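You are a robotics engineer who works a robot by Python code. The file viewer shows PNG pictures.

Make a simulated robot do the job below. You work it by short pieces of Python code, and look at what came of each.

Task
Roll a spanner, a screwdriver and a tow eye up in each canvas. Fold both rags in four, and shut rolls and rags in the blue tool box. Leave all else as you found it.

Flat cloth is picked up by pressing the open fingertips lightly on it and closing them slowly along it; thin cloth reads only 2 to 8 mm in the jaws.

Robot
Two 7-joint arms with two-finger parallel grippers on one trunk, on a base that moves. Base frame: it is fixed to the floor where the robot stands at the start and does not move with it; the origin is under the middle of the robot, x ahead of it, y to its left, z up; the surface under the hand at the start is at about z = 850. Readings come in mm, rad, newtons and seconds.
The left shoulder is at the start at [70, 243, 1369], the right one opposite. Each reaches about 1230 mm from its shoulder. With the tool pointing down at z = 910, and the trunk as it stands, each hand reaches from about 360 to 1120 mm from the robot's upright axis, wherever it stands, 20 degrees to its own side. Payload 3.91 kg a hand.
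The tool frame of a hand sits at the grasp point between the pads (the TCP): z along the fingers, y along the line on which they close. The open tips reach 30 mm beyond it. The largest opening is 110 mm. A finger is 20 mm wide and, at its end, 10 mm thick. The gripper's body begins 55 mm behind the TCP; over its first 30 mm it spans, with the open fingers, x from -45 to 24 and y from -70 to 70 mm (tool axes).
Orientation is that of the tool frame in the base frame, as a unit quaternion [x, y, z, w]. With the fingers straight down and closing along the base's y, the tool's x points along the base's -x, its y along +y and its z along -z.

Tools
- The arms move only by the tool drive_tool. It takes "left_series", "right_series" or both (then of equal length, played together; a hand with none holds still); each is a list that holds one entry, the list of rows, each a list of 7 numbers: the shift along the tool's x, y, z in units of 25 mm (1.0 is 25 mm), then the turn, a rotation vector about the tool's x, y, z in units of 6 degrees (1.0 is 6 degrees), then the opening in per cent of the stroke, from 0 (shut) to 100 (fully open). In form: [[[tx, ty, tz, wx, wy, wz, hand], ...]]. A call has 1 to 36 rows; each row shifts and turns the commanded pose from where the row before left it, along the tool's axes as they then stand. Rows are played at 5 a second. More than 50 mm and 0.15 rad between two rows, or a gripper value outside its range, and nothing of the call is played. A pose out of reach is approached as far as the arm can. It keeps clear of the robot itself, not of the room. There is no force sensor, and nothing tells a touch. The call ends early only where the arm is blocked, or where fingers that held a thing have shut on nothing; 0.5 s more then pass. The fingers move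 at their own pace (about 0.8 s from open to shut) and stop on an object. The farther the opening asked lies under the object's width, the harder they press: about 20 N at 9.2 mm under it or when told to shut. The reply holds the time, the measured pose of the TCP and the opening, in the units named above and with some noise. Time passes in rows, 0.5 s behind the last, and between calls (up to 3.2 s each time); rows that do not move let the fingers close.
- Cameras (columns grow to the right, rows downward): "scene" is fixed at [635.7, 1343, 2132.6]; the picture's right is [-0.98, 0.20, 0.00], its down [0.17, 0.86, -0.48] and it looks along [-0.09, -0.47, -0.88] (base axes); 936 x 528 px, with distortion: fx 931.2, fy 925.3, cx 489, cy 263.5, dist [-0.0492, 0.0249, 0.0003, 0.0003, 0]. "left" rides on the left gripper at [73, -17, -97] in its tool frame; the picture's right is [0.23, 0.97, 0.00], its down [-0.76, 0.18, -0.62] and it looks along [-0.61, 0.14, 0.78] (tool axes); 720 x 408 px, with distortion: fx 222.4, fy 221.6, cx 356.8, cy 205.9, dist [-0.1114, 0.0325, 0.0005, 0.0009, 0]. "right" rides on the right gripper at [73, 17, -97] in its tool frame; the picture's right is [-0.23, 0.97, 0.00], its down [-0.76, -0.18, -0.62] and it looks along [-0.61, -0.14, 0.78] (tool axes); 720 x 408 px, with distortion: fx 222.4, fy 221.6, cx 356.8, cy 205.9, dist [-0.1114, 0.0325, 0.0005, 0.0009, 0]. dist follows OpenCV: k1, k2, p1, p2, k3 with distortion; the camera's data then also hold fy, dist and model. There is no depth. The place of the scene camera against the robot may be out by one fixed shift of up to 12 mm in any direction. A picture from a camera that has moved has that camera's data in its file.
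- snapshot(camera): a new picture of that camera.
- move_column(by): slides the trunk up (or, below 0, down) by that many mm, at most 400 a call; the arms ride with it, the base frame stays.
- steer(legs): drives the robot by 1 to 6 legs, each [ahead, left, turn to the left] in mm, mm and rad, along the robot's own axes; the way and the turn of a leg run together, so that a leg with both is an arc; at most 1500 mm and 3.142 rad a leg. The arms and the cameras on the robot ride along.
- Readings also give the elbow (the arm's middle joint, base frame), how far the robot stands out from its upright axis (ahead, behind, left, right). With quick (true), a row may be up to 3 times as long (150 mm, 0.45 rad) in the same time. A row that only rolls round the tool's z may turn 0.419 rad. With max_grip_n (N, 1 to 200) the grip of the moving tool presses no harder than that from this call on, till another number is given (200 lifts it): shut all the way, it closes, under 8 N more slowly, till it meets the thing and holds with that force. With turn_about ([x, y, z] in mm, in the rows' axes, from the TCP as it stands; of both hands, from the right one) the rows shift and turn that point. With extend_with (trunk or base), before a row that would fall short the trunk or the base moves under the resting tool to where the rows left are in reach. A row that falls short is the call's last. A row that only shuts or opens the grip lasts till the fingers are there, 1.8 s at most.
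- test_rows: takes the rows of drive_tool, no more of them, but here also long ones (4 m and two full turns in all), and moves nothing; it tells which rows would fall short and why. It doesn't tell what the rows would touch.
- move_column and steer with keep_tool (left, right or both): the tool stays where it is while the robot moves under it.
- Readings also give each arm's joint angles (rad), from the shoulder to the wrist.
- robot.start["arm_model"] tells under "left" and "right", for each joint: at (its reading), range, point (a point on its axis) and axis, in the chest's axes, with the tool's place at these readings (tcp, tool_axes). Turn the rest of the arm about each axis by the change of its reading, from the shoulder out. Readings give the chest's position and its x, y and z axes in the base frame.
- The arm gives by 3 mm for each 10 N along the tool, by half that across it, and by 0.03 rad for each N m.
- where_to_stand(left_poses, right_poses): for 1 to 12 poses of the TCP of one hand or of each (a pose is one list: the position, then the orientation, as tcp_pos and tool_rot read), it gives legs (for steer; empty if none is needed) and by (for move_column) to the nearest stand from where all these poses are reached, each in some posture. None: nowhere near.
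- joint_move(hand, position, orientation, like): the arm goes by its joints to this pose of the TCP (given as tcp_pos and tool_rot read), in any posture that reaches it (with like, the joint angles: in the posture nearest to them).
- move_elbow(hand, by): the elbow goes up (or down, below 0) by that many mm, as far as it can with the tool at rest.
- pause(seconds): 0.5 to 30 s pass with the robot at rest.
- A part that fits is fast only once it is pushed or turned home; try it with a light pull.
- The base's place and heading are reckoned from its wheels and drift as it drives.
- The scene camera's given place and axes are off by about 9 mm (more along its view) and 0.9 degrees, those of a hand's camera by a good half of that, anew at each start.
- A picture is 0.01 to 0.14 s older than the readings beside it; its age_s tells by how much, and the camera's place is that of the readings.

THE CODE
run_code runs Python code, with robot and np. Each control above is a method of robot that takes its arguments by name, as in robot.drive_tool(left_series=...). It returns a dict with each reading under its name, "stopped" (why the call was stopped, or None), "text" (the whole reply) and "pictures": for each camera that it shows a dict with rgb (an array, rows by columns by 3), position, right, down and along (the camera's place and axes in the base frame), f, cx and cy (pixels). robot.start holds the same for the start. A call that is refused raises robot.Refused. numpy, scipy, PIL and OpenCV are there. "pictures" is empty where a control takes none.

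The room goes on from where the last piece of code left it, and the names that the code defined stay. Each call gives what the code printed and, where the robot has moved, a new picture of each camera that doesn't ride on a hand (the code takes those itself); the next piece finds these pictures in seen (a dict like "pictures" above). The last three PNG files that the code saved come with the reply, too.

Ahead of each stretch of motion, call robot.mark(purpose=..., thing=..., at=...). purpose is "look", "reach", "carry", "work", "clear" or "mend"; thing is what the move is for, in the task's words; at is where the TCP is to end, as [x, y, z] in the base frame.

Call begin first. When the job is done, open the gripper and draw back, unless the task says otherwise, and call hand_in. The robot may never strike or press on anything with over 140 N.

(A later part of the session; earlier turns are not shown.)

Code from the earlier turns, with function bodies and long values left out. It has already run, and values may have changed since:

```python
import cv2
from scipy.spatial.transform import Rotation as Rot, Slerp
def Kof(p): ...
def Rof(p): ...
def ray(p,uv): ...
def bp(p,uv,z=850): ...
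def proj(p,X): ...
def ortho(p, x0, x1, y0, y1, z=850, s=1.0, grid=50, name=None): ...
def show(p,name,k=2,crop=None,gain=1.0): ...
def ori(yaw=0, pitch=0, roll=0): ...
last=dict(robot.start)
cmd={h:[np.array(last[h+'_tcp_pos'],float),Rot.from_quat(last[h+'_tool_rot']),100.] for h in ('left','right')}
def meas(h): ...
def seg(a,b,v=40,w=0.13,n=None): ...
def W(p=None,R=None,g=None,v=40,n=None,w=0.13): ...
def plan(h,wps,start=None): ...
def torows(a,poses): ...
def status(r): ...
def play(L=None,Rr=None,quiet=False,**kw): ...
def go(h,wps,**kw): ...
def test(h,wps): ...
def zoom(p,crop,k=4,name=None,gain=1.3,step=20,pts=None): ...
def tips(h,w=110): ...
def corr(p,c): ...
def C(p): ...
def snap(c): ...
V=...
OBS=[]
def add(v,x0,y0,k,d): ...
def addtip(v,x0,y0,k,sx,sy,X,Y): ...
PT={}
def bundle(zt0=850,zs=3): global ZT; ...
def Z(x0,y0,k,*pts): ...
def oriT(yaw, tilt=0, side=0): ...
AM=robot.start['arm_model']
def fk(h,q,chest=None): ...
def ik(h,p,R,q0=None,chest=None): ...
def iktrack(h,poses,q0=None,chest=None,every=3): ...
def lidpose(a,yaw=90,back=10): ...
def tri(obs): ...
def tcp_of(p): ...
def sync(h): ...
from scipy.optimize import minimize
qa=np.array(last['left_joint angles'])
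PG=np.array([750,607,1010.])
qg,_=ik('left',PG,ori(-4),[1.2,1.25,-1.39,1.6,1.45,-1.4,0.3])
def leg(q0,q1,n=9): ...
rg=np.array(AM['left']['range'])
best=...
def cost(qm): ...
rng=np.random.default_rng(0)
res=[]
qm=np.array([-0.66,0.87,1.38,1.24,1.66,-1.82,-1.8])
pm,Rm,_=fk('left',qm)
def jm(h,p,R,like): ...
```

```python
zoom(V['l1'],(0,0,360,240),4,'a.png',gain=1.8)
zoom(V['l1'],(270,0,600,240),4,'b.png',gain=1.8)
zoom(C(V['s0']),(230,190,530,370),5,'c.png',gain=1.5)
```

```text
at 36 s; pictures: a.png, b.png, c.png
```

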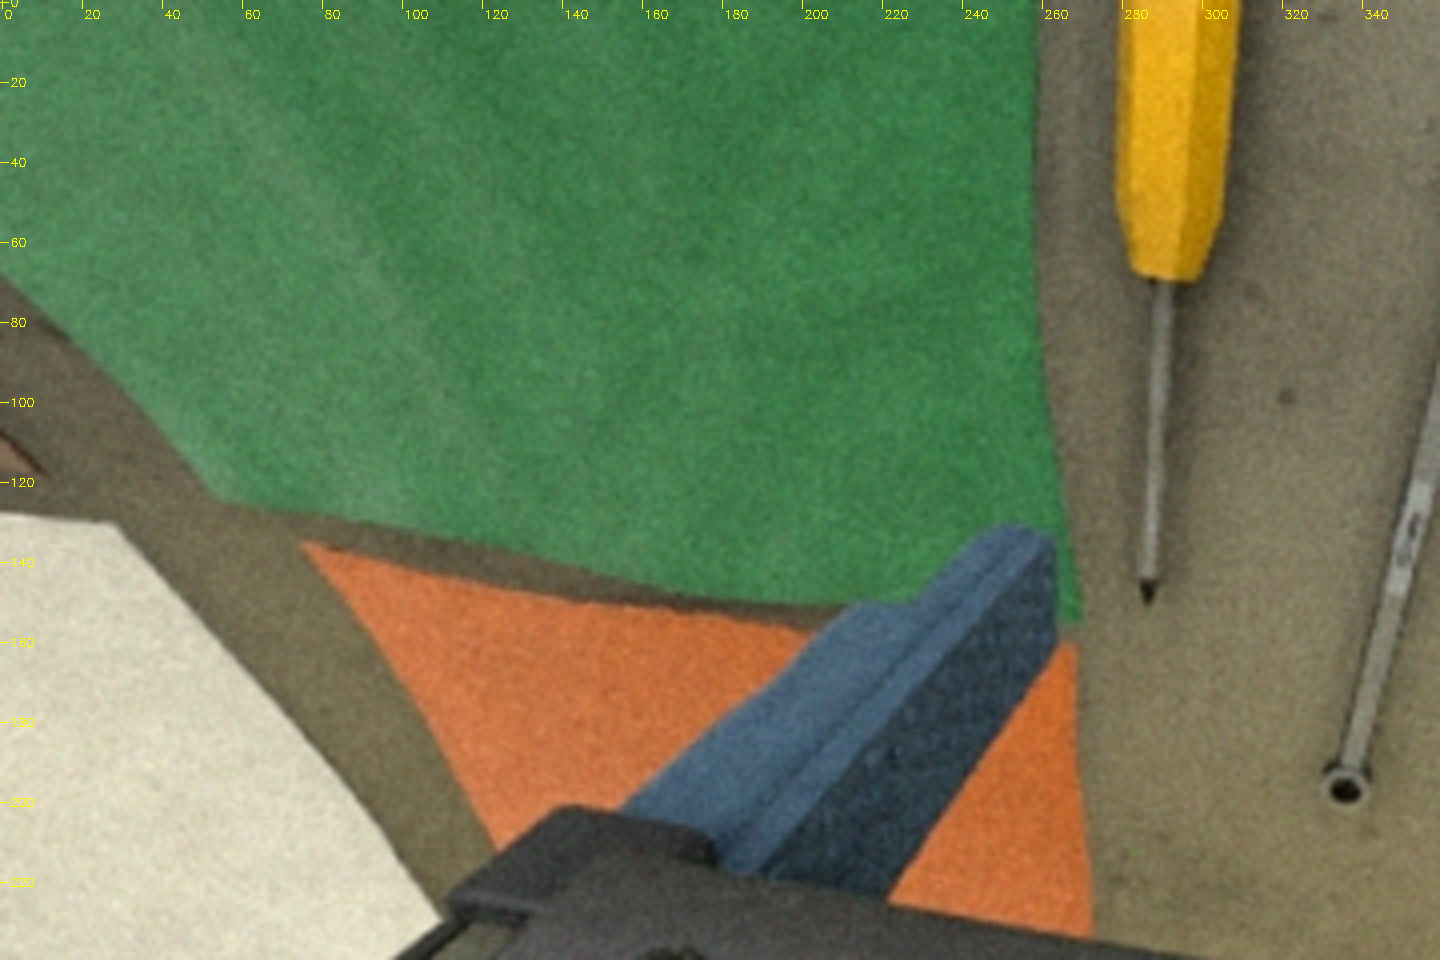

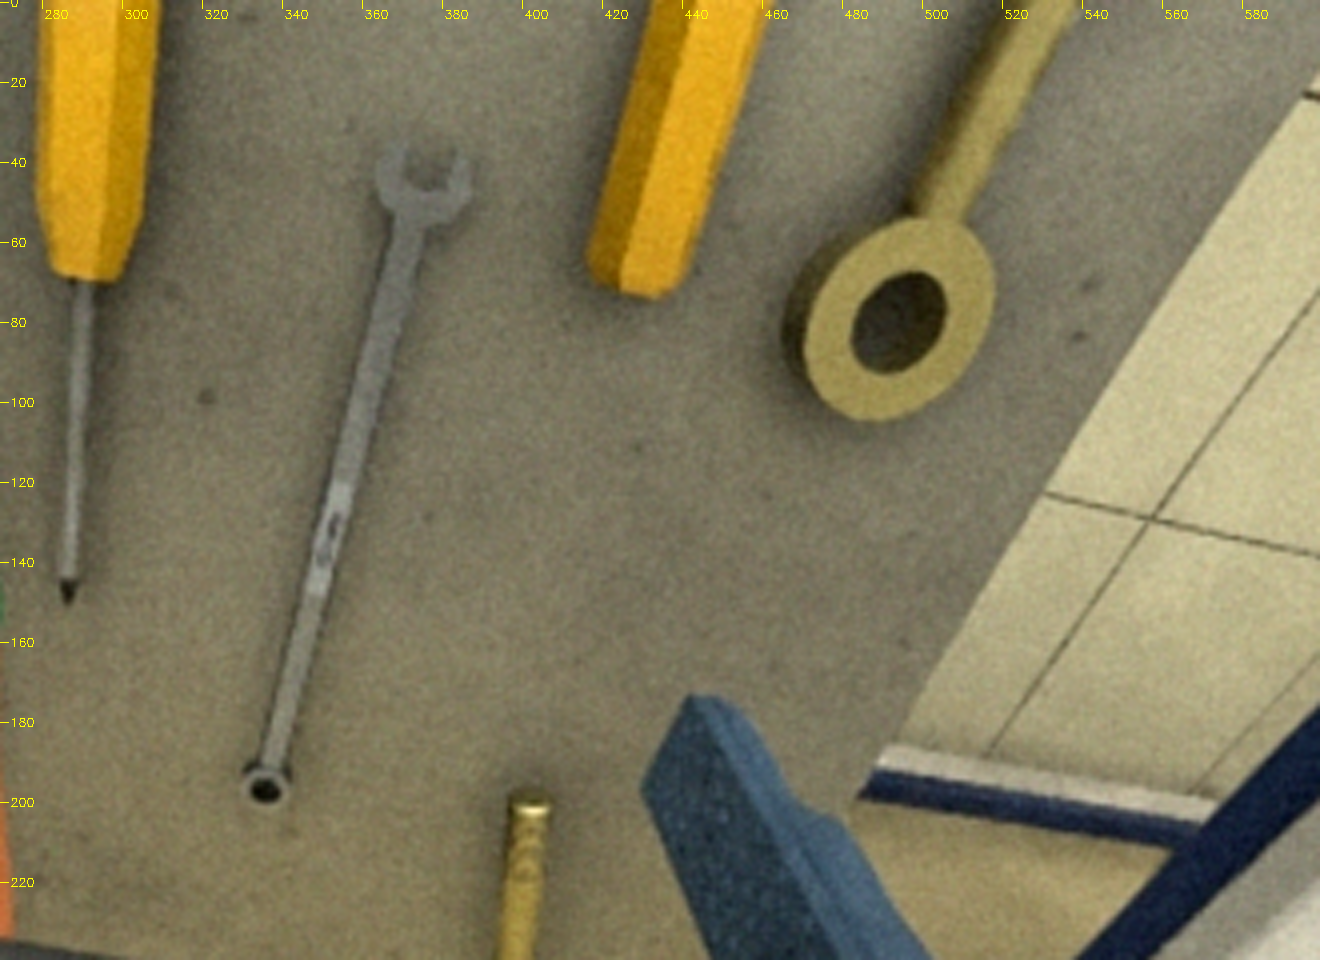

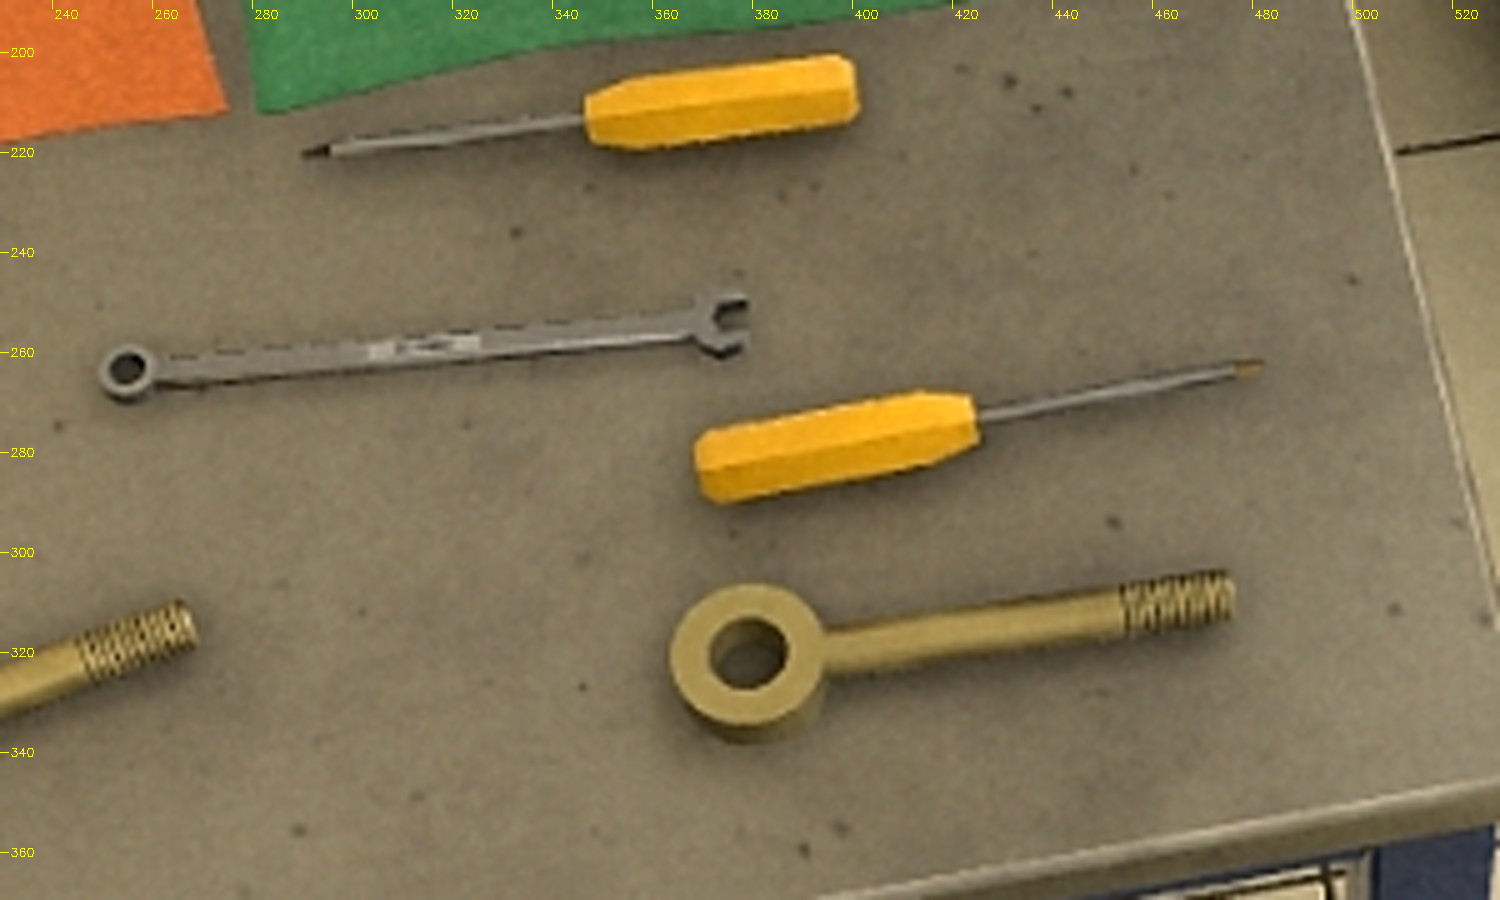

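```python
add('l1',0,0,4,dict(W_NL=(114,523),G_FR=(213,497),O_NR=(299,541),G_FL=(1083,623),O_NL=(1077,645),B_FL=(47,476),t_a=(1287,397),x_sdtip=(1147,604),x_spring=(1345,790),x_sdneck=(1163,280)))
add('l1',270,0,4,dict(x_eye=(899,322),t_b=(1079,337),t_c=(1089,285)))
add('s0',230,190,5,dict(t_a=(516,233),x_sdtip=(301,153),x_spring=(127,369),x_eye=(748,653),t_b=(804,851),t_c=(841,828)))
OBS[:]=[o for o in OBS if o[1]!='x_sdneck']
add('r4',240,40,4,dict(W_FL=(362,840),W_NL=(614,767),O_NR=(627,796)))
for n in ('x_sdtip','x_spring','x_eye'): PT[n]=bp(C(V['s0']),[o[2] for o in OBS if o[0]=='s0' and o[1]==n][0],860)[0]
bundle()
L=C(V['l1']); S=C(V['s0'])
for z in (853,856): print('spanner',bp(L,Z(270,0,4,(265,790),(333,535),(405,235)),z).tolist(),bp(S,Z(230,190,5,(127,369),(425,347),(690,327)),z).tolist())
```

```text
{'scene': array([-7.55,  5.72, 10.64, -0.01, -0.25, -0.33]), 'left': array([ 2.44,  3.09,  7.14, -0.24, -0.25, -0.44]), 'right': array([-4.92,  0.37, -3.83, -0.35,  0.21, -0.71])} 848.6024872997561 [ 9.5  55.89 29.76] 20.581878316420678
B_FL [822.  206.3 850.7] [('s0', [-0.5, 0.1]), ('l1', [0.0, -0.3])]
B_NL [488.6 214.8 850.6] [('s0', [0.0, 0.0])]
G_FL [821.4 507.7 850.8] [('s0', [-0.0, -0.2]), ('r0', [-0.2, -0.2]), ('r1', [0.2, 0.0]), ('l1', [0.2, 0.1])]
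G_FR [818.9 243.  851.7] [('s0', [0.0, -0.1]), ('r0', [-0.2, -0.4]), ('r1', [-0.5, -0.0]), ('l1', [0.3, -0.1])]
G_NL [487.8 515.7 850.6] [('s0', [0.0, 0.0])]
G_NR [484.8 251.8 850.6] [('s0', [0.0, 0.0])]
O_FL [1084.3  502.4  850.8] [('s0', [0.3, 0.3]), ('r1', [-0.4, 0.6])]
O_FR [1084.1  251.5  850.6] [('s0', [0.0, -0.0])]
O_NL [830.4 504.4 849.9] [('s0', [0.0, -0.2]), ('r0', [0.2, -0.1]), ('r1', [0.2, 0.3]), ('l1', [-0.2, 0.2])]
O_NR [830.5 253.8 850.2] [('s0', [0.0, -0.1]), ('r1', [0.5, 0.2]), ('l1', [-0.2, 0.0]), ('r4', [-0.3, 0.2])]
W_FL [1088.4  196.2  850.4] [('s0', [0.1, -0.2]), ('r4', [-0.2, 0.6])]
W_FR [1079.5  -52.5  850.6] [('r1', [-0.0, -0.0])]
W_NL [835.3 207.6 850. ] [('s0', [-0.1, 0.0]), ('r0', [0.5, -0.4]), ('r1', [-0.2, 0.5]), ('l1', [-0.2, 0.3]), ('r4', [0.6, -0.2])]
W_NR [825.7 -42.  850.6] [('r0', [0.0, 0.1]), ('r1', [-0.0, -0.2])]
t_BBL [846.1 -91.4 848.6] [('r0', [-0.0, -0.0])]
t_BFL [547.4 -91.5 849.1] [('r0', [0.4, -0.1]), ('r1', [-0.7, -0.1])]
t_a [744.9 566.6 848.6] [('l1', [-0.1, 0.1]), ('s0', [0.2, 0.2])]
t_b [685.9 793.8 848.6] [('l1', [0.0, -0.1]), ('s0', [-0.2, -0.0])]
t_c [674.4 788.5 848.5] [('l1', [0.1, -0.2]), ('s0', [-0.4, -0.0])]
x_TFL [546.4 -90.6 972.1] [('r0', [-0.0, 0.3]), ('r1', [0.0, -0.8])]
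x_eye [692.3 734.3 864.6] [('l1', [-0.0, 0.0]), ('s0', [0.1, -0.0])]
x_sdtip [807.9 530.2 858.8] [('l1', [-0.2, 0.2]), ('s0', [0.2, 0.2])]
x_spring [868.8 596.5 856.3] [('l1', [-0.0, 0.0]), ('s0', [0.0, 0.0])]
spanner [[871.3505730649587, 596.537456380026, 853.0], [776.3916696383136, 606.2214162242118, 853.0], [697.8645311779932, 611.7946023105865, 853.0]] [[869.4965856329352, 594.5179390363376, 853.0], [777.3370909112499, 604.5790439513206, 853.0], [695.243641227556, 613.3698707711329, 853.0]]
spanner [[869.09356751971, 596.5667272694263, 856.0], [775.273128192446, 606.134585934843, 856.0], [697.6874530887793, 611.6409549872214, 856.0]] [[868.9607198563731, 596.2857650101731, 856.0], [777.0193503442973, 606.3230570708745, 856.0], [695.1202013235347, 615.0930775597873, 856.0]]
at 36 s; pictures: none, as the robot has not moved
```

```python
def resync(*hs):
    for h in hs or ('left','right'): cmd[h][0]=meas(h)[0]
def sm(t): t=np.clip(t,0,1); return t*t*(3-2*t)
def bez(a,p1,R1=None,g1=None,c0=(0,0,80),c1=(0,0,80),rw=(0.1,0.85),gw=(0.1,0.7),v=46,w=0.14,slow0=12,slow1=8,n=None):
    # smooth cubic path from pose a to p1; starts and ends slowly
    p0=a[0]; p1=np.array(p1,float); R1=a[1] if R1 is None else R1; g1=a[2] if g1 is None else g1/1.1
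    t=np.linspace(0,1,601)[:,None]
    P=(1-t)**3*p0+3*(1-t)**2*t*(p0+c0)+3*(1-t)*t*t*(p1+c1)+t**3*p1
    rv=(a[1].inv()*R1).as_rotvec(); u=np.clip((t[:,0]-rw[0])/(rw[1]-rw[0]),0,1); fr=0.6*u+0.4*sm(u); fg=sm((t[:,0]-gw[0])/(gw[1]-gw[0]))
    ds=np.linalg.norm(np.diff(P,axis=0),axis=1); s=np.r_[0,np.cumsum(ds)]
    vl=np.minimum(v,np.minimum(slow0+1.0*s,slow1+0.8*(s[-1]-s)))
    dt=np.maximum(ds/vl[1:],np.diff(fr)*np.linalg.norm(rv)/w)+1e-9; T=np.r_[0,np.cumsum(dt)]
    n=n or int(np.ceil(T[-1])); tt=np.interp(np.linspace(0,T[-1],n+1)[1:],T,t[:,0])
    return [[np.array([np.interp(x,t[:,0],P[:,k]) for k in range(3)]),a[1]*Rot.from_rotvec(rv*np.interp(x,t[:,0],fr)),a[2]+(g1-a[2])*np.interp(x,t[:,0],fg)] for x in tt]
def grip(a,g,n=1): return seg(a,[a[0],a[1],g/1.1],n=n)
def pl(h,P,**kw): return play(P if h=='left' else None,P if h=='right' else None,**kw)
resync()
P=bez(cmd['left'],[777,605.5,880.5],ori(-5.3),36,c0=(10,0,-40),c1=(0,0,50),slow0=25)
r=pl('left',P)
p=snap('left'); show(p,'a.png',2,gain=1.5)
```

```text
t=37.6 stopped=None
 left: [776.8 605.6 880.3] err [-0.2  0.1 -0.2] 0.3deg w=35.6 q=[1.04, 1.117, -1.377, 1.415, 1.388, -1.246, 0.213] el=[306.0, 713.0, 1240.0]
 right: [ 639.4 -250.5 1150.4] err [ 0.  -0.2 -0.2] 0.3deg w=45.4 q=[1.539, 1.114, -1.599, 2.147, 1.665, -1.3, -0.557] el=[342.0, -711.0, 1360.0]
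at 38 s; pictures: scene, a.png
```

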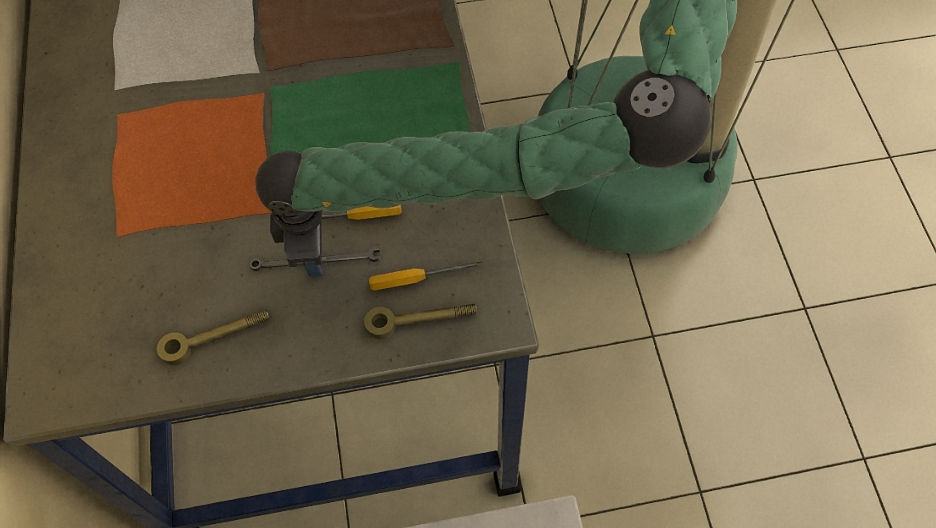

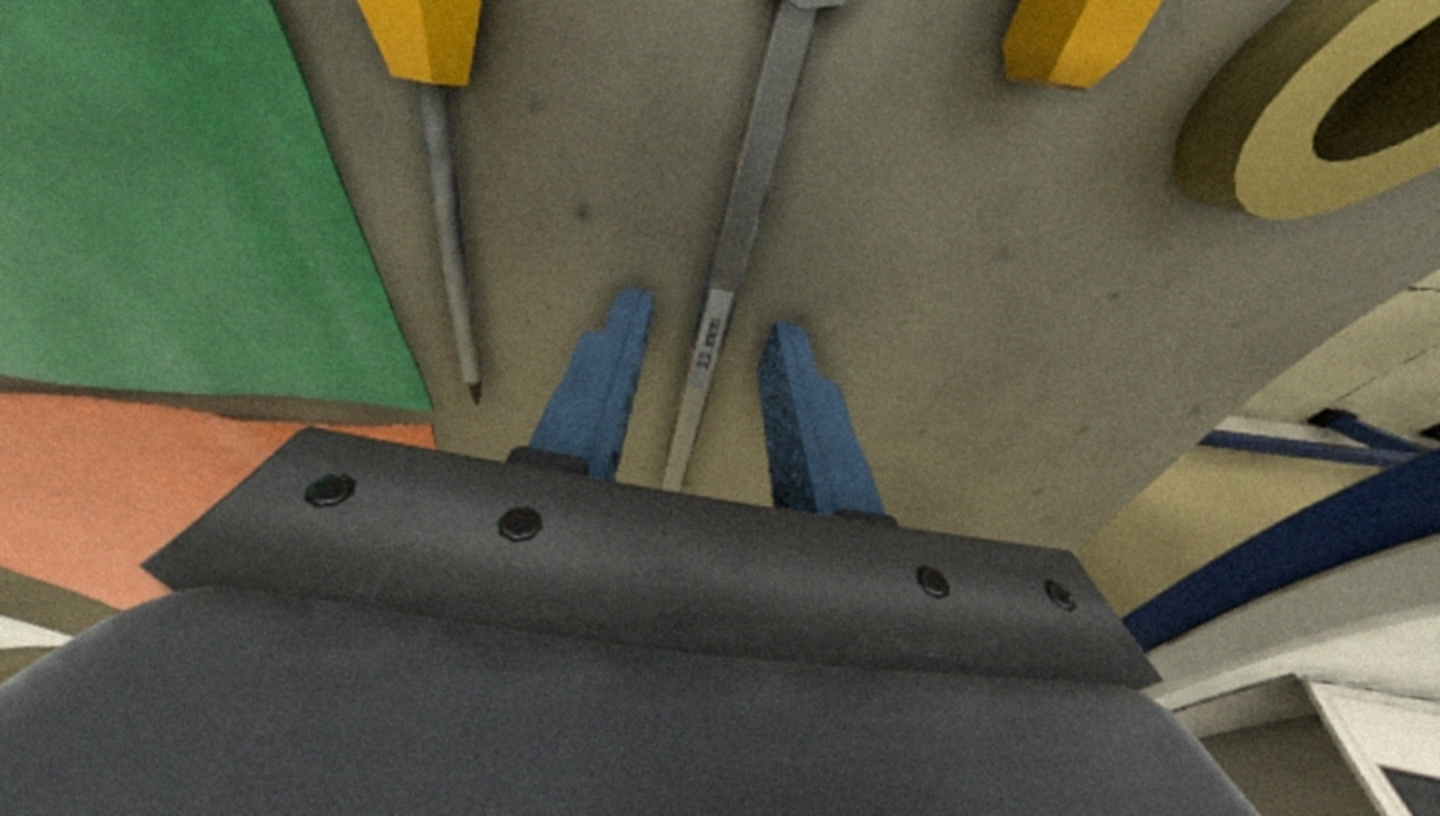

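```python
V['l2']=p
r=go('left',[W([777,605.5,879.7],n=1),W(g=0,n=1)],max_grip_n=35)
if last['left_gripper_width']>5:
    robot.mark(purpose='carry',thing='spanner',at=[616,377,884])
    P=bez(cmd['left'],[616,377,884],ori(-90),c0=(0,0,100),c1=(0,0,100),slow0=8,slow1=5)
    r=pl('left',P)
p=snap('left'); show(p,'a.png',2,gain=1.5)
```

```text
t=38.2 stopped=None
 left: [776.6 605.1 880.2] err [-0.4 -0.4  0.5] 0.1deg w=9.4 q=[1.04, 1.117, -1.377, 1.415, 1.382, -1.246, 0.215] el=[307.0, 712.0, 1239.0]
 right: [ 639.3 -250.9 1150.4] err [-0.1 -0.6 -0.2] 0.3deg w=45.4 q=[1.539, 1.114, -1.599, 2.147, 1.665, -1.3, -0.557] el=[342.0, -711.0, 1360.0]
t=42.3 stopped=None
 left: [615.7 377.2 883.7] err [-0.3  0.2 -0.3] 0.1deg w=9.4 q=[1.025, 1.161, -1.506, 2.002, 1.176, -1.267, -0.675] el=[285.0, 724.0, 1240.0]
 right: [ 639.5 -251.  1150.1] err [ 0.1 -0.7 -0.5] 0.3deg w=45.4 q=[1.541, 1.112, -1.597, 2.145, 1.669, -1.304, -0.557] el=[342.0, -711.0, 1359.0]
at 42 s; pictures: scene, a.png
```

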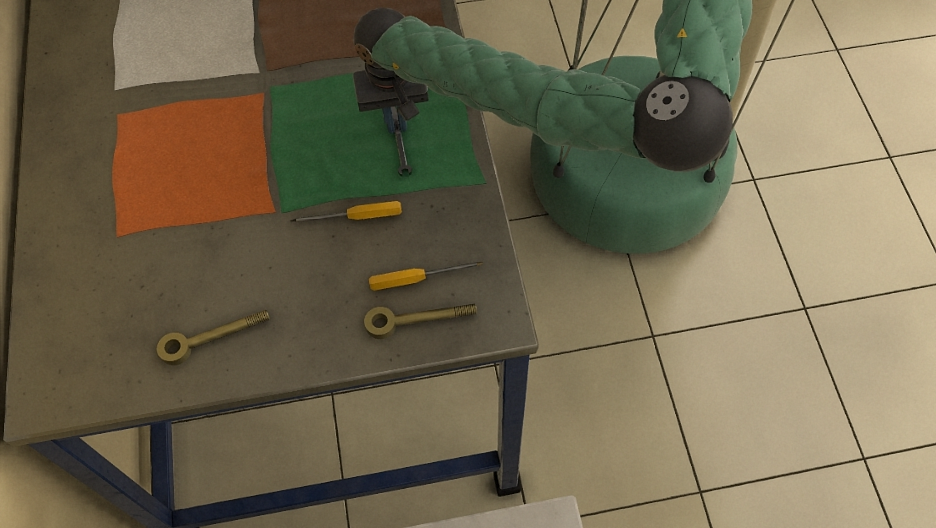

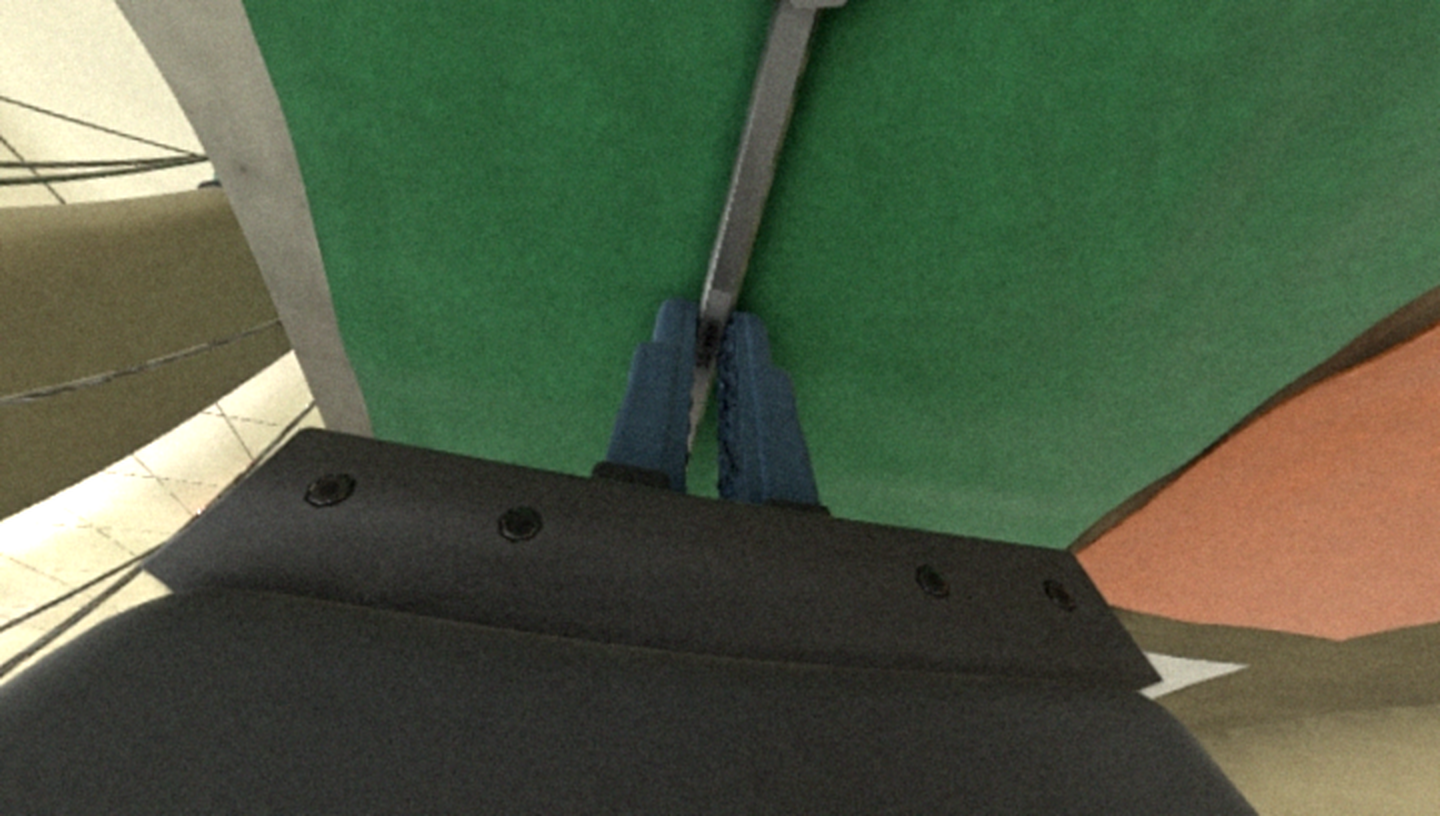

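```python
S=C(V['s0'])
a=bp(S,Z(230,190,5,(301,153),(587,119),(856,88)),862); print(a)
print(bp(C(V['l1']),Z(0,0,4,(1163,270),(1180,5)),862))
print('sd2',bp(S,Z(230,190,5,(698,470),(978,417),(1263,366)),862))
print('eye1',bp(S,Z(230,190,5,(830,650),(1232,595)),858))
robot.mark(purpose='clear',thing='spanner',at=[616,377,900])
r=go('left',[W(g=26,n=1)],quiet=True)
robot.mark(purpose='reach',thing='screwdriver',at=[686,537.5,887])
P=bez(cmd['left'],[686,537.5,887],ori(-3),44,c0=(0,0,90),c1=(0,0,100),rw=(0.12,0.8))
r=pl('left',P)
p=snap('left'); show(p,'a.png',2,gain=1.5)
```

```text
[[807.8 531.8 862. ]
 [717.2 536.7 862. ]
 [631.5 541.7 862. ]]
[[716.1 536.3 862. ]
 [664.5 539.6 862. ]]
sd2 [[699.  668.8 862. ]
 [612.4 667.  862. ]
 [523.4 666.2 862. ]]
eye1 [[668.4 734.8 858. ]
 [547.  739.8 858. ]]
t=46.2 stopped=None
 left: [685.9 538.6 886.6] err [-0.1  1.1 -0.4] 0.3deg w=43.4 q=[0.984, 1.229, -1.386, 1.726, 1.309, -1.236, 0.473] el=[254.0, 740.0, 1255.0]
 right: [ 639.2 -250.4 1150.5] err [-0.2 -0.1 -0.1] 0.3deg w=45.4 q=[1.541, 1.114, -1.597, 2.145, 1.667, -1.302, -0.557] el=[342.0, -711.0, 1360.0]
at 46 s; pictures: scene, a.png
```

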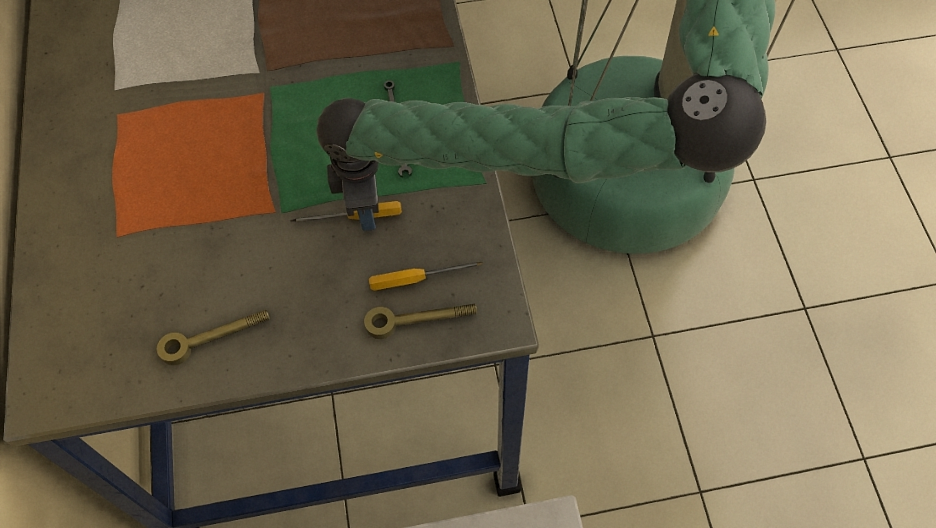

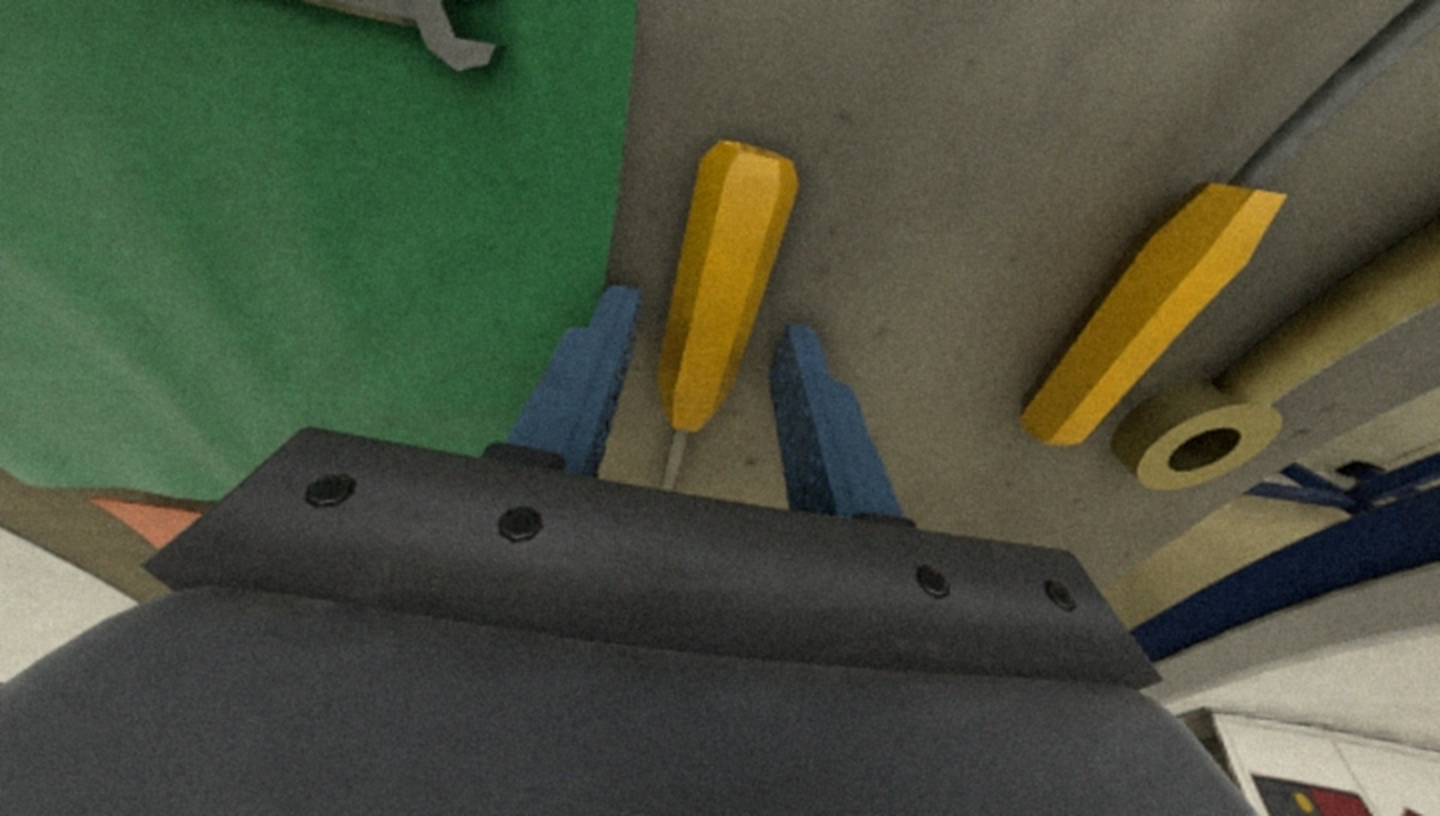

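```python
r=go('left',[W(g=0,n=1)],max_grip_n=15)
if last['left_gripper_width']>15:
    robot.mark(purpose='carry',thing='screwdriver',at=[597,407,890.5])
    P=bez(cmd['left'],[597,407,890.5],ori(-90),c0=(0,0,70),c1=(0,0,70),slow0=8,slow1=5)
    r=pl('left',P)
p=snap('left'); show(p,'a.png',2,gain=1.5)
```

```text
t=48.1 stopped=None
 left: [685.8 537.8 887. ] err [-0.2  0.3  0. ] 0.3deg w=24.1 q=[0.983, 1.229, -1.384, 1.726, 1.312, -1.232, 0.471] el=[253.0, 740.0, 1255.0]
 right: [ 639.4 -250.3 1150.5] err [ 0.   0.  -0.1] 0.3deg w=45.4 q=[1.541, 1.112, -1.599, 2.145, 1.667, -1.302, -0.557] el=[342.0, -711.0, 1360.0]
t=51.6 stopped=None
 left: [596.6 407.3 890.9] err [-0.4  0.3  0.4] 0.3deg w=24.1 q=[1.004, 1.227, -1.491, 2.028, 1.185, -1.248, -0.712] el=[254.0, 739.0, 1255.0]
 right: [ 639.4 -250.7 1150.3] err [ 0.  -0.4 -0.3] 0.3deg w=45.4 q=[1.539, 1.112, -1.599, 2.145, 1.665, -1.302, -0.559] el=[343.0, -711.0, 1360.0]
at 52 s; pictures: scene, a.png
```

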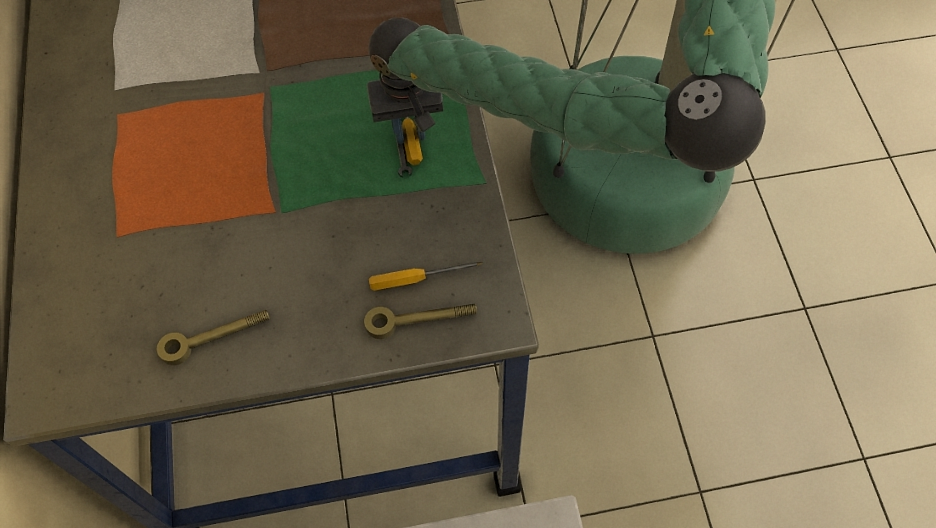

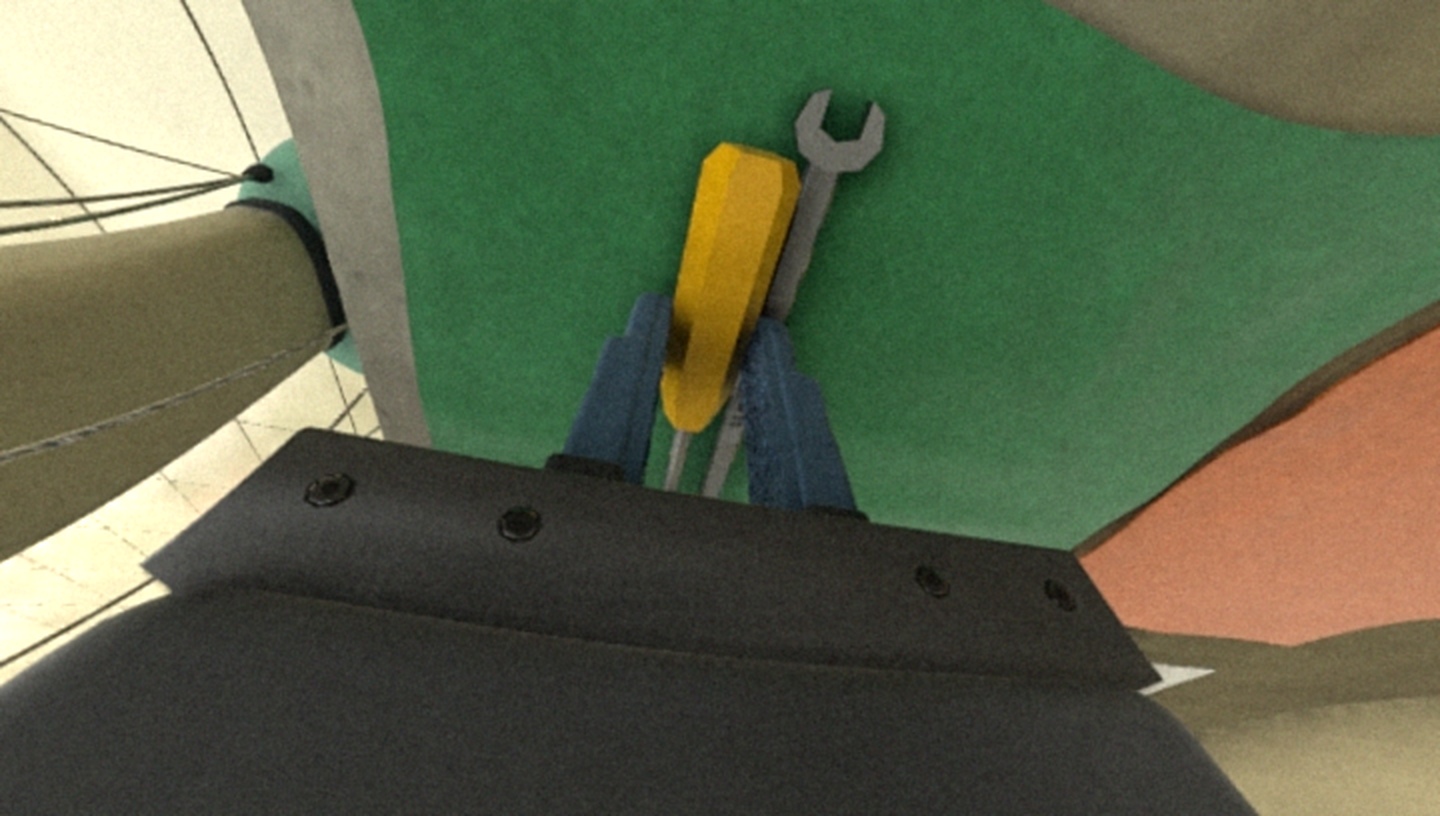

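```python
robot.mark(purpose='clear',thing='screwdriver',at=[597,407,910])
r=go('left',[W(g=36,n=1)],quiet=True)
robot.mark(purpose='reach',thing='tow eye',at=[644,736,883])
P=bez(cmd['left'],[644,736,883],ori(-2.2),42,c0=(0,0,100),c1=(0,0,110),rw=(0.14,0.8))
r=pl('left',P)
p=snap('left'); show(p,'a.png',2,gain=1.5)
```

```text
t=55.8 stopped=None
 left: [643.4 736.1 882.8] err [-0.6  0.1 -0.2] 0.3deg w=42.1 q=[0.997, 1.384, -1.449, 1.525, 1.482, -1.121, 0.113] el=[186.9, 767.0, 1298.0]
 right: [ 639.1 -250.5 1150.6] err [-0.3 -0.2  0. ] 0.3deg w=45.4 q=[1.541, 1.114, -1.597, 2.143, 1.669, -1.302, -0.56] el=[342.0, -711.0, 1359.0]
at 56 s; pictures: scene, a.png
```

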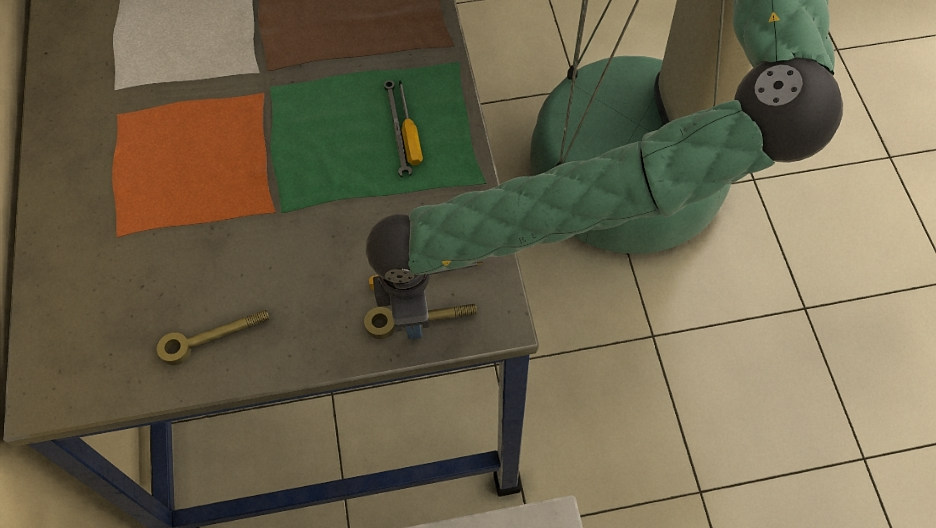

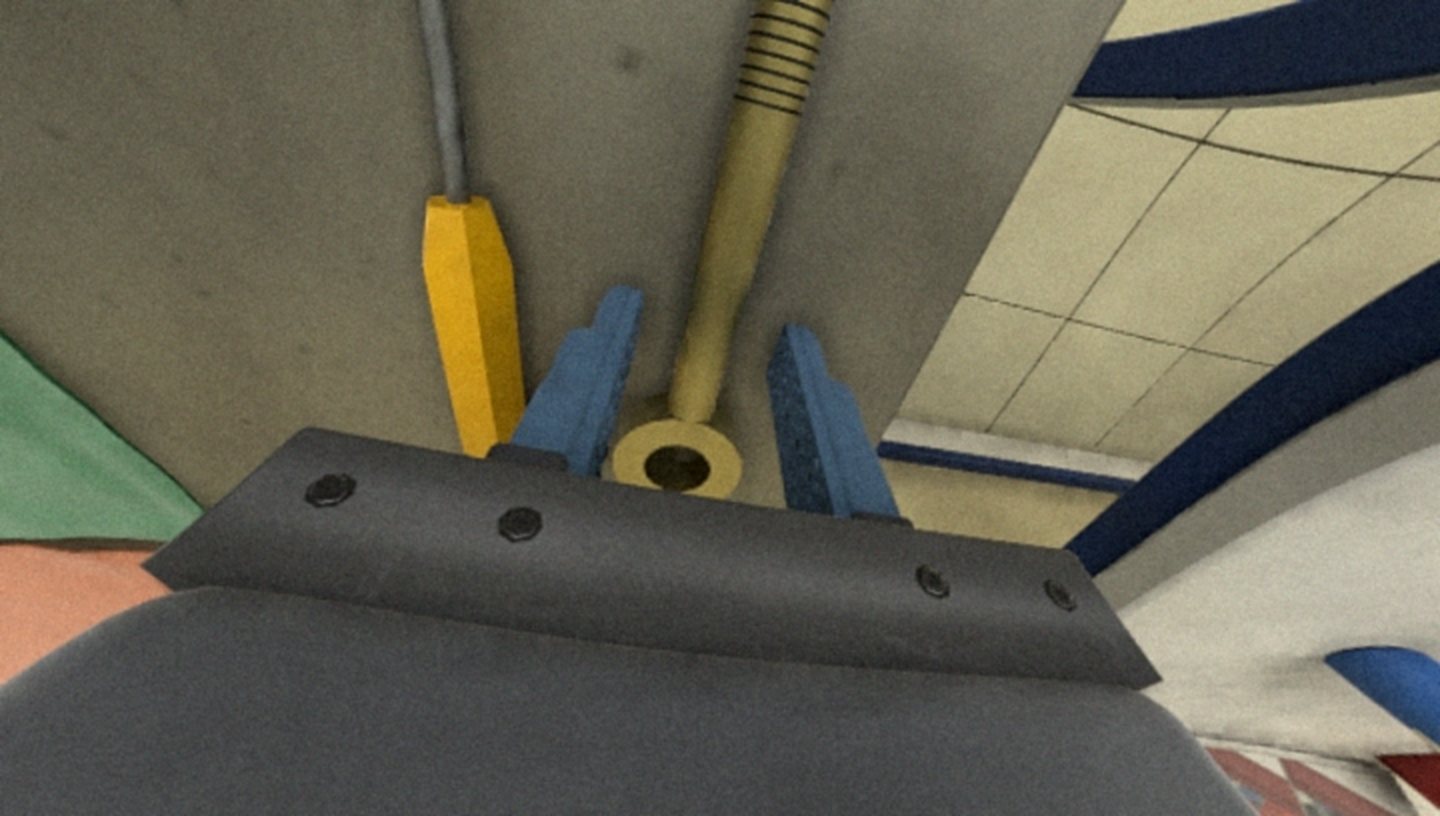

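```python
V['s1']=snap('scene')
r=go('left',[W([644,736,881.5],n=1),W(g=0,n=1)],max_grip_n=40)
if last['left_gripper_width']>8:
    robot.mark(purpose='carry',thing='tow eye',at=[628,361,889])
    P=bez(cmd['left'],[628,361,889],ori(-90),c0=(0,0,110),c1=(0,0,110),slow0=8,slow1=5)
    r=pl('left',P)
p=snap('left'); show(p,'a.png',2,gain=1.5)
```

```text
t=56.6 stopped=None
 left: [643.8 736.3 881.3] err [-0.2  0.3 -0.2] 0.3deg w=15.7 q=[0.995, 1.382, -1.447, 1.522, 1.484, -1.121, 0.112] el=[188.0, 767.0, 1297.0]
 right: [ 639.3 -250.4 1150.4] err [-0.1 -0.1 -0.2] 0.3deg w=45.4 q=[1.541, 1.114, -1.597, 2.143, 1.669, -1.302, -0.56] el=[342.0, -711.0, 1359.0]
t=61.0 stopped=None
 left: [627.8 360.9 889.5] err [-0.2 -0.1  0.5] 0.2deg w=15.5 q=[1.042, 1.129, -1.508, 1.991, 1.18, -1.283, -0.661] el=[300.0, 715.0, 1237.0]
 right: [ 639.5 -251.1 1150.2] err [ 0.1 -0.8 -0.4] 0.3deg w=45.4 q=[1.541, 1.114, -1.597, 2.145, 1.667, -1.302, -0.557] el=[342.0, -711.0, 1360.0]
at 61 s; pictures: scene, a.png
```

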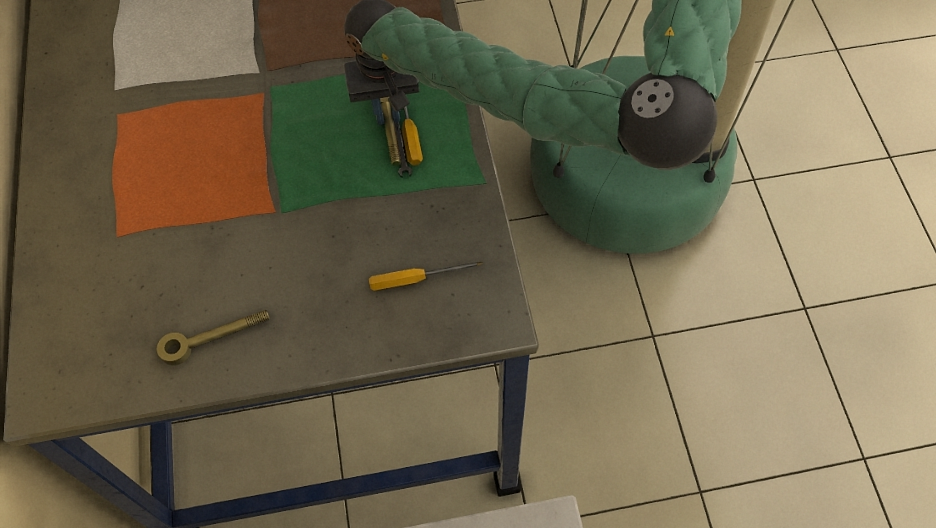

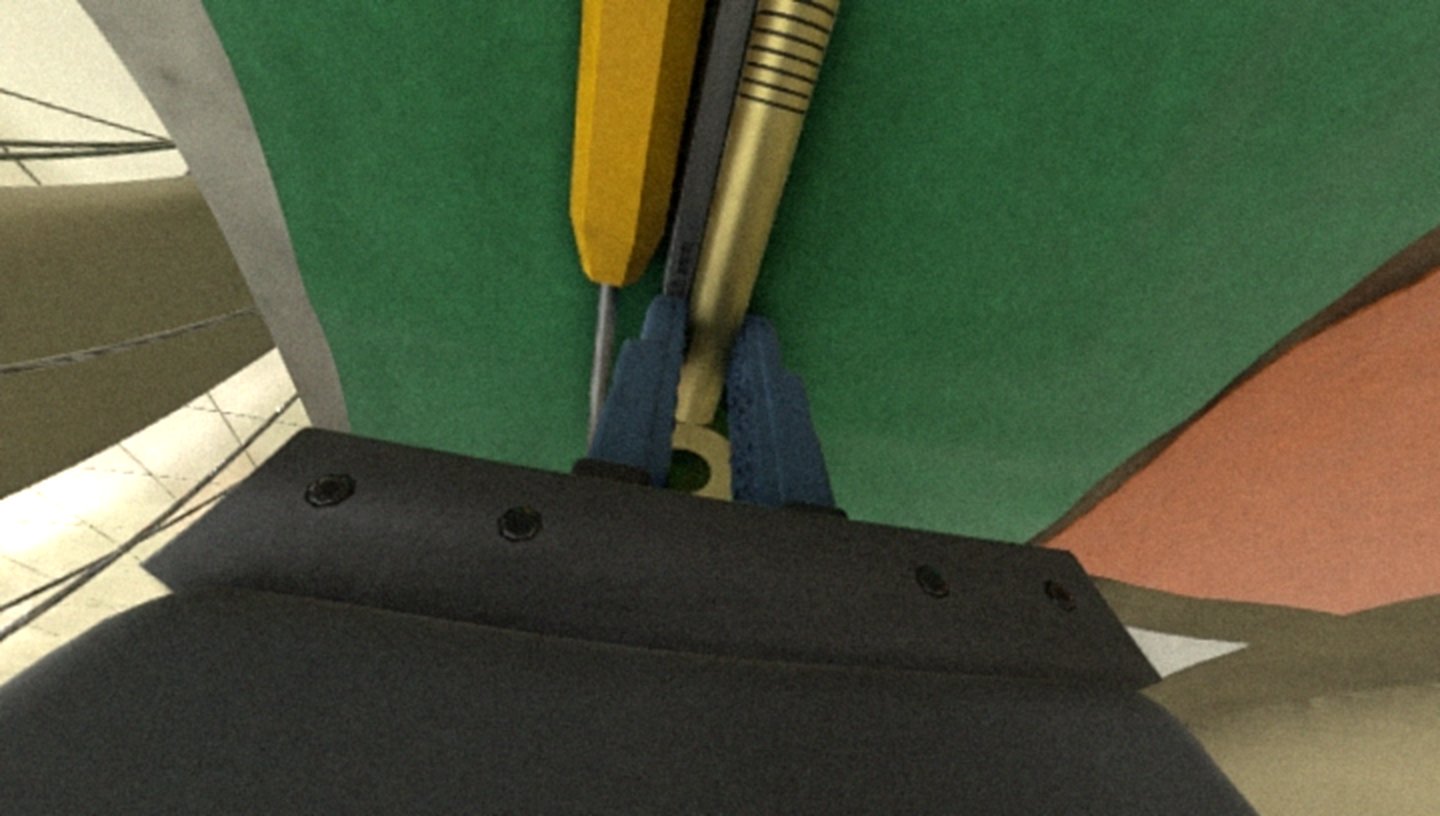

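```python
def mask(im,col):
    hsv=cv2.cvtColor(cv2.GaussianBlur(im,(3,3),0),cv2.COLOR_RGB2HSV).astype(int); H,Sa,Va=hsv[...,0],hsv[...,1],hsv[...,2]
    if col=='green': return (H>45)&(H<85)&(Sa>80)
    if col=='orange': return (H>3)&(H<16)&(Sa>150)&(Va>110)
    if col=='brown': return (H>3)&(H<16)&(Sa>90)&(Va<120)
def edges(p,col,x0,x1,y0,y1,ys,z=852):
    im=ortho(p,x0,x1,y0,y1,z=z,s=2,grid=0); m=mask(im,col)
    for y in ys:
        c=int((y1-y)*2); i=np.where(m[:,c-2:c+3].mean(1)>.5)[0]
        print(y,'x from',x1-i.max()/2-.5,'to',x1-i.min()/2)
edges(V['s1'],'green',460,860,220,540,[270,298,340,380,420,468,495])
edges(V['s1'],'orange',800,1120,220,540,[270,298,340,380,420,468,495])
YAW={'left':-90,'right':90}
def tp(h,x,y,z,tilt=0,g=0,yaw=None,side=0):
    R=oriT(YAW[h] if yaw is None else yaw,tilt,side); return [np.array([x,y,z],float)-R.apply([0,0,30]),R,g/1.1]
def Wp(P): return W(P[0],P[1],P[2]*1.1)
for h,y in (('left',468),('right',298)):
    pre=[W([560,100,1060],oriT(90))] if h=='right' else []
    wps=pre+[Wp(tp(h,*a)) for a in [(512,y,900,0),(512,y,850,0),(575,y,905,-20),(620,y,888,-45),(795,y,850,0),(660,y,980,20),(560,y,865,45)]]
    test(h,wps); _=iktrack(h,plan(h,[dict(w,n=4) for w in wps]),every=4)
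```

```text
270 x from 488.0 to 819.5
298 x from 491.0 to 820.0
340 x from 494.0 to 824.0
380 x from 494.0 to 829.0
420 x from 496.0 to 827.0
468 x from 495.5 to 822.5
495 x from 492.0 to 822.0
270 x from 832.5 to 1083.0
298 x from 836.0 to 1083.5
340 x from 838.5 to 1089.0
380 x from 837.0 to 1091.5
420 x from 839.5 to 1088.0
468 x from 837.0 to 1085.0
495 x from 832.5 to 1084.5
every row is in reach
[599.  387.8 899.2] [1.03, 1.2, -1.51, 2.02, 1.19, -1.26, -0.7] 0.0 el [ 270.3  727.2 1254.7]
[512.  468.  917.5] [1.0, 1.43, -1.53, 2.15, 1.2, -1.18, -0.78] 0.0 el [ 166.3  767.1 1311.6]
[530.3 468.  893.3] [1.0, 1.36, -1.54, 2.05, 1.27, -1.23, -0.83] 0.0 el [ 196.7  758.1 1291.9]
[599.2 468.  927.2] [1.1, 1.18, -1.51, 1.79, 1.58, -1.62, -0.96] 0.0 el [ 286.4  722.8 1265.3]
[679.7 468.  901.9] [1.13, 1.0, -1.52, 1.5, 1.64, -1.75, -1.07] 0.0 el [ 363.   672.4 1234.6]
[758.7 468.  912. ] [1.1, 1.09, -1.45, 1.65, 1.28, -1.22, -0.97] 0.0 el [ 323.7  700.2 1248.2]
[622.  468.  977.7] [1.02, 1.42, -1.45, 2.14, 0.88, -0.95, -0.63] 0.0 el [ 172.   766.3 1314.4]
[538.8 468.  886.2] [0.75, 1.48, -1.56, 2.21, -0.03, -0.73, 0.03] 0.0 el [ 130.   772.1 1308.5]
right hand would fall short: row 4, 5, 6, 7, 8 (row 4: the arm would meet the other arm; short by 52.0 mm and 0.209 rad; another posture of the arm reaches the last pose; with extend_with the robot looks for a place from which the rows are in reach)
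[ 619.5 -162.7 1127.9] [1.53, 0.93, -1.64, 2.17, 1.56, -1.32, -0.34] 0.0 el [ 423.4 -658.9 1349.1]
[ 548.   149.5 1027.5] [1.44, 0.24, -1.75, 1.97, 1.38, -1.43, 0.18] 0.0 el [ 598.8 -342.5 1293.8]
[512.  298.  917.5] [1.3, -0.05, -1.83, 1.68, 1.27, -1.37, 0.23] 0.0 el [ 586.9 -184.6 1217. ]
[530.3 298.  893.3] [1.26, -0.04, -1.82, 1.6, 1.34, -1.35, 0.12] 0.0 el [ 580.9 -188.1 1196.6]
[599.2 298.  927.2] [1.22, -0.05, -1.66, 1.33, 1.69, -1.51, -0.2] 0.0 el [ 574.2 -183.6 1179.3]
[679.7 298.  901.9] [1.19, -0.14, -1.62, 0.99, 1.79, -1.62, -0.44] 0.0 el [ 562.  -136.4 1169.4]
[758.7 298.  912. ] [1.33, -0.1, -1.79, 1.18, 1.33, -1.29, -0.23] 0.0 el [ 588.1 -159.  1235. ]
[622.  298.  977.7] [1.45, -0.07, -1.88, 1.67, 0.96, -1.41, 0.31] 0.0 el [ 602.3 -176.7 1293.2]
[538.8 298.  886.2] [1.36, -0.19, -2.1, 1.74, 0.58, -1.57, 0.63] 0.0 el [ 580.1 -116.1 1240.2]
at 61 s; pictures: scene
```

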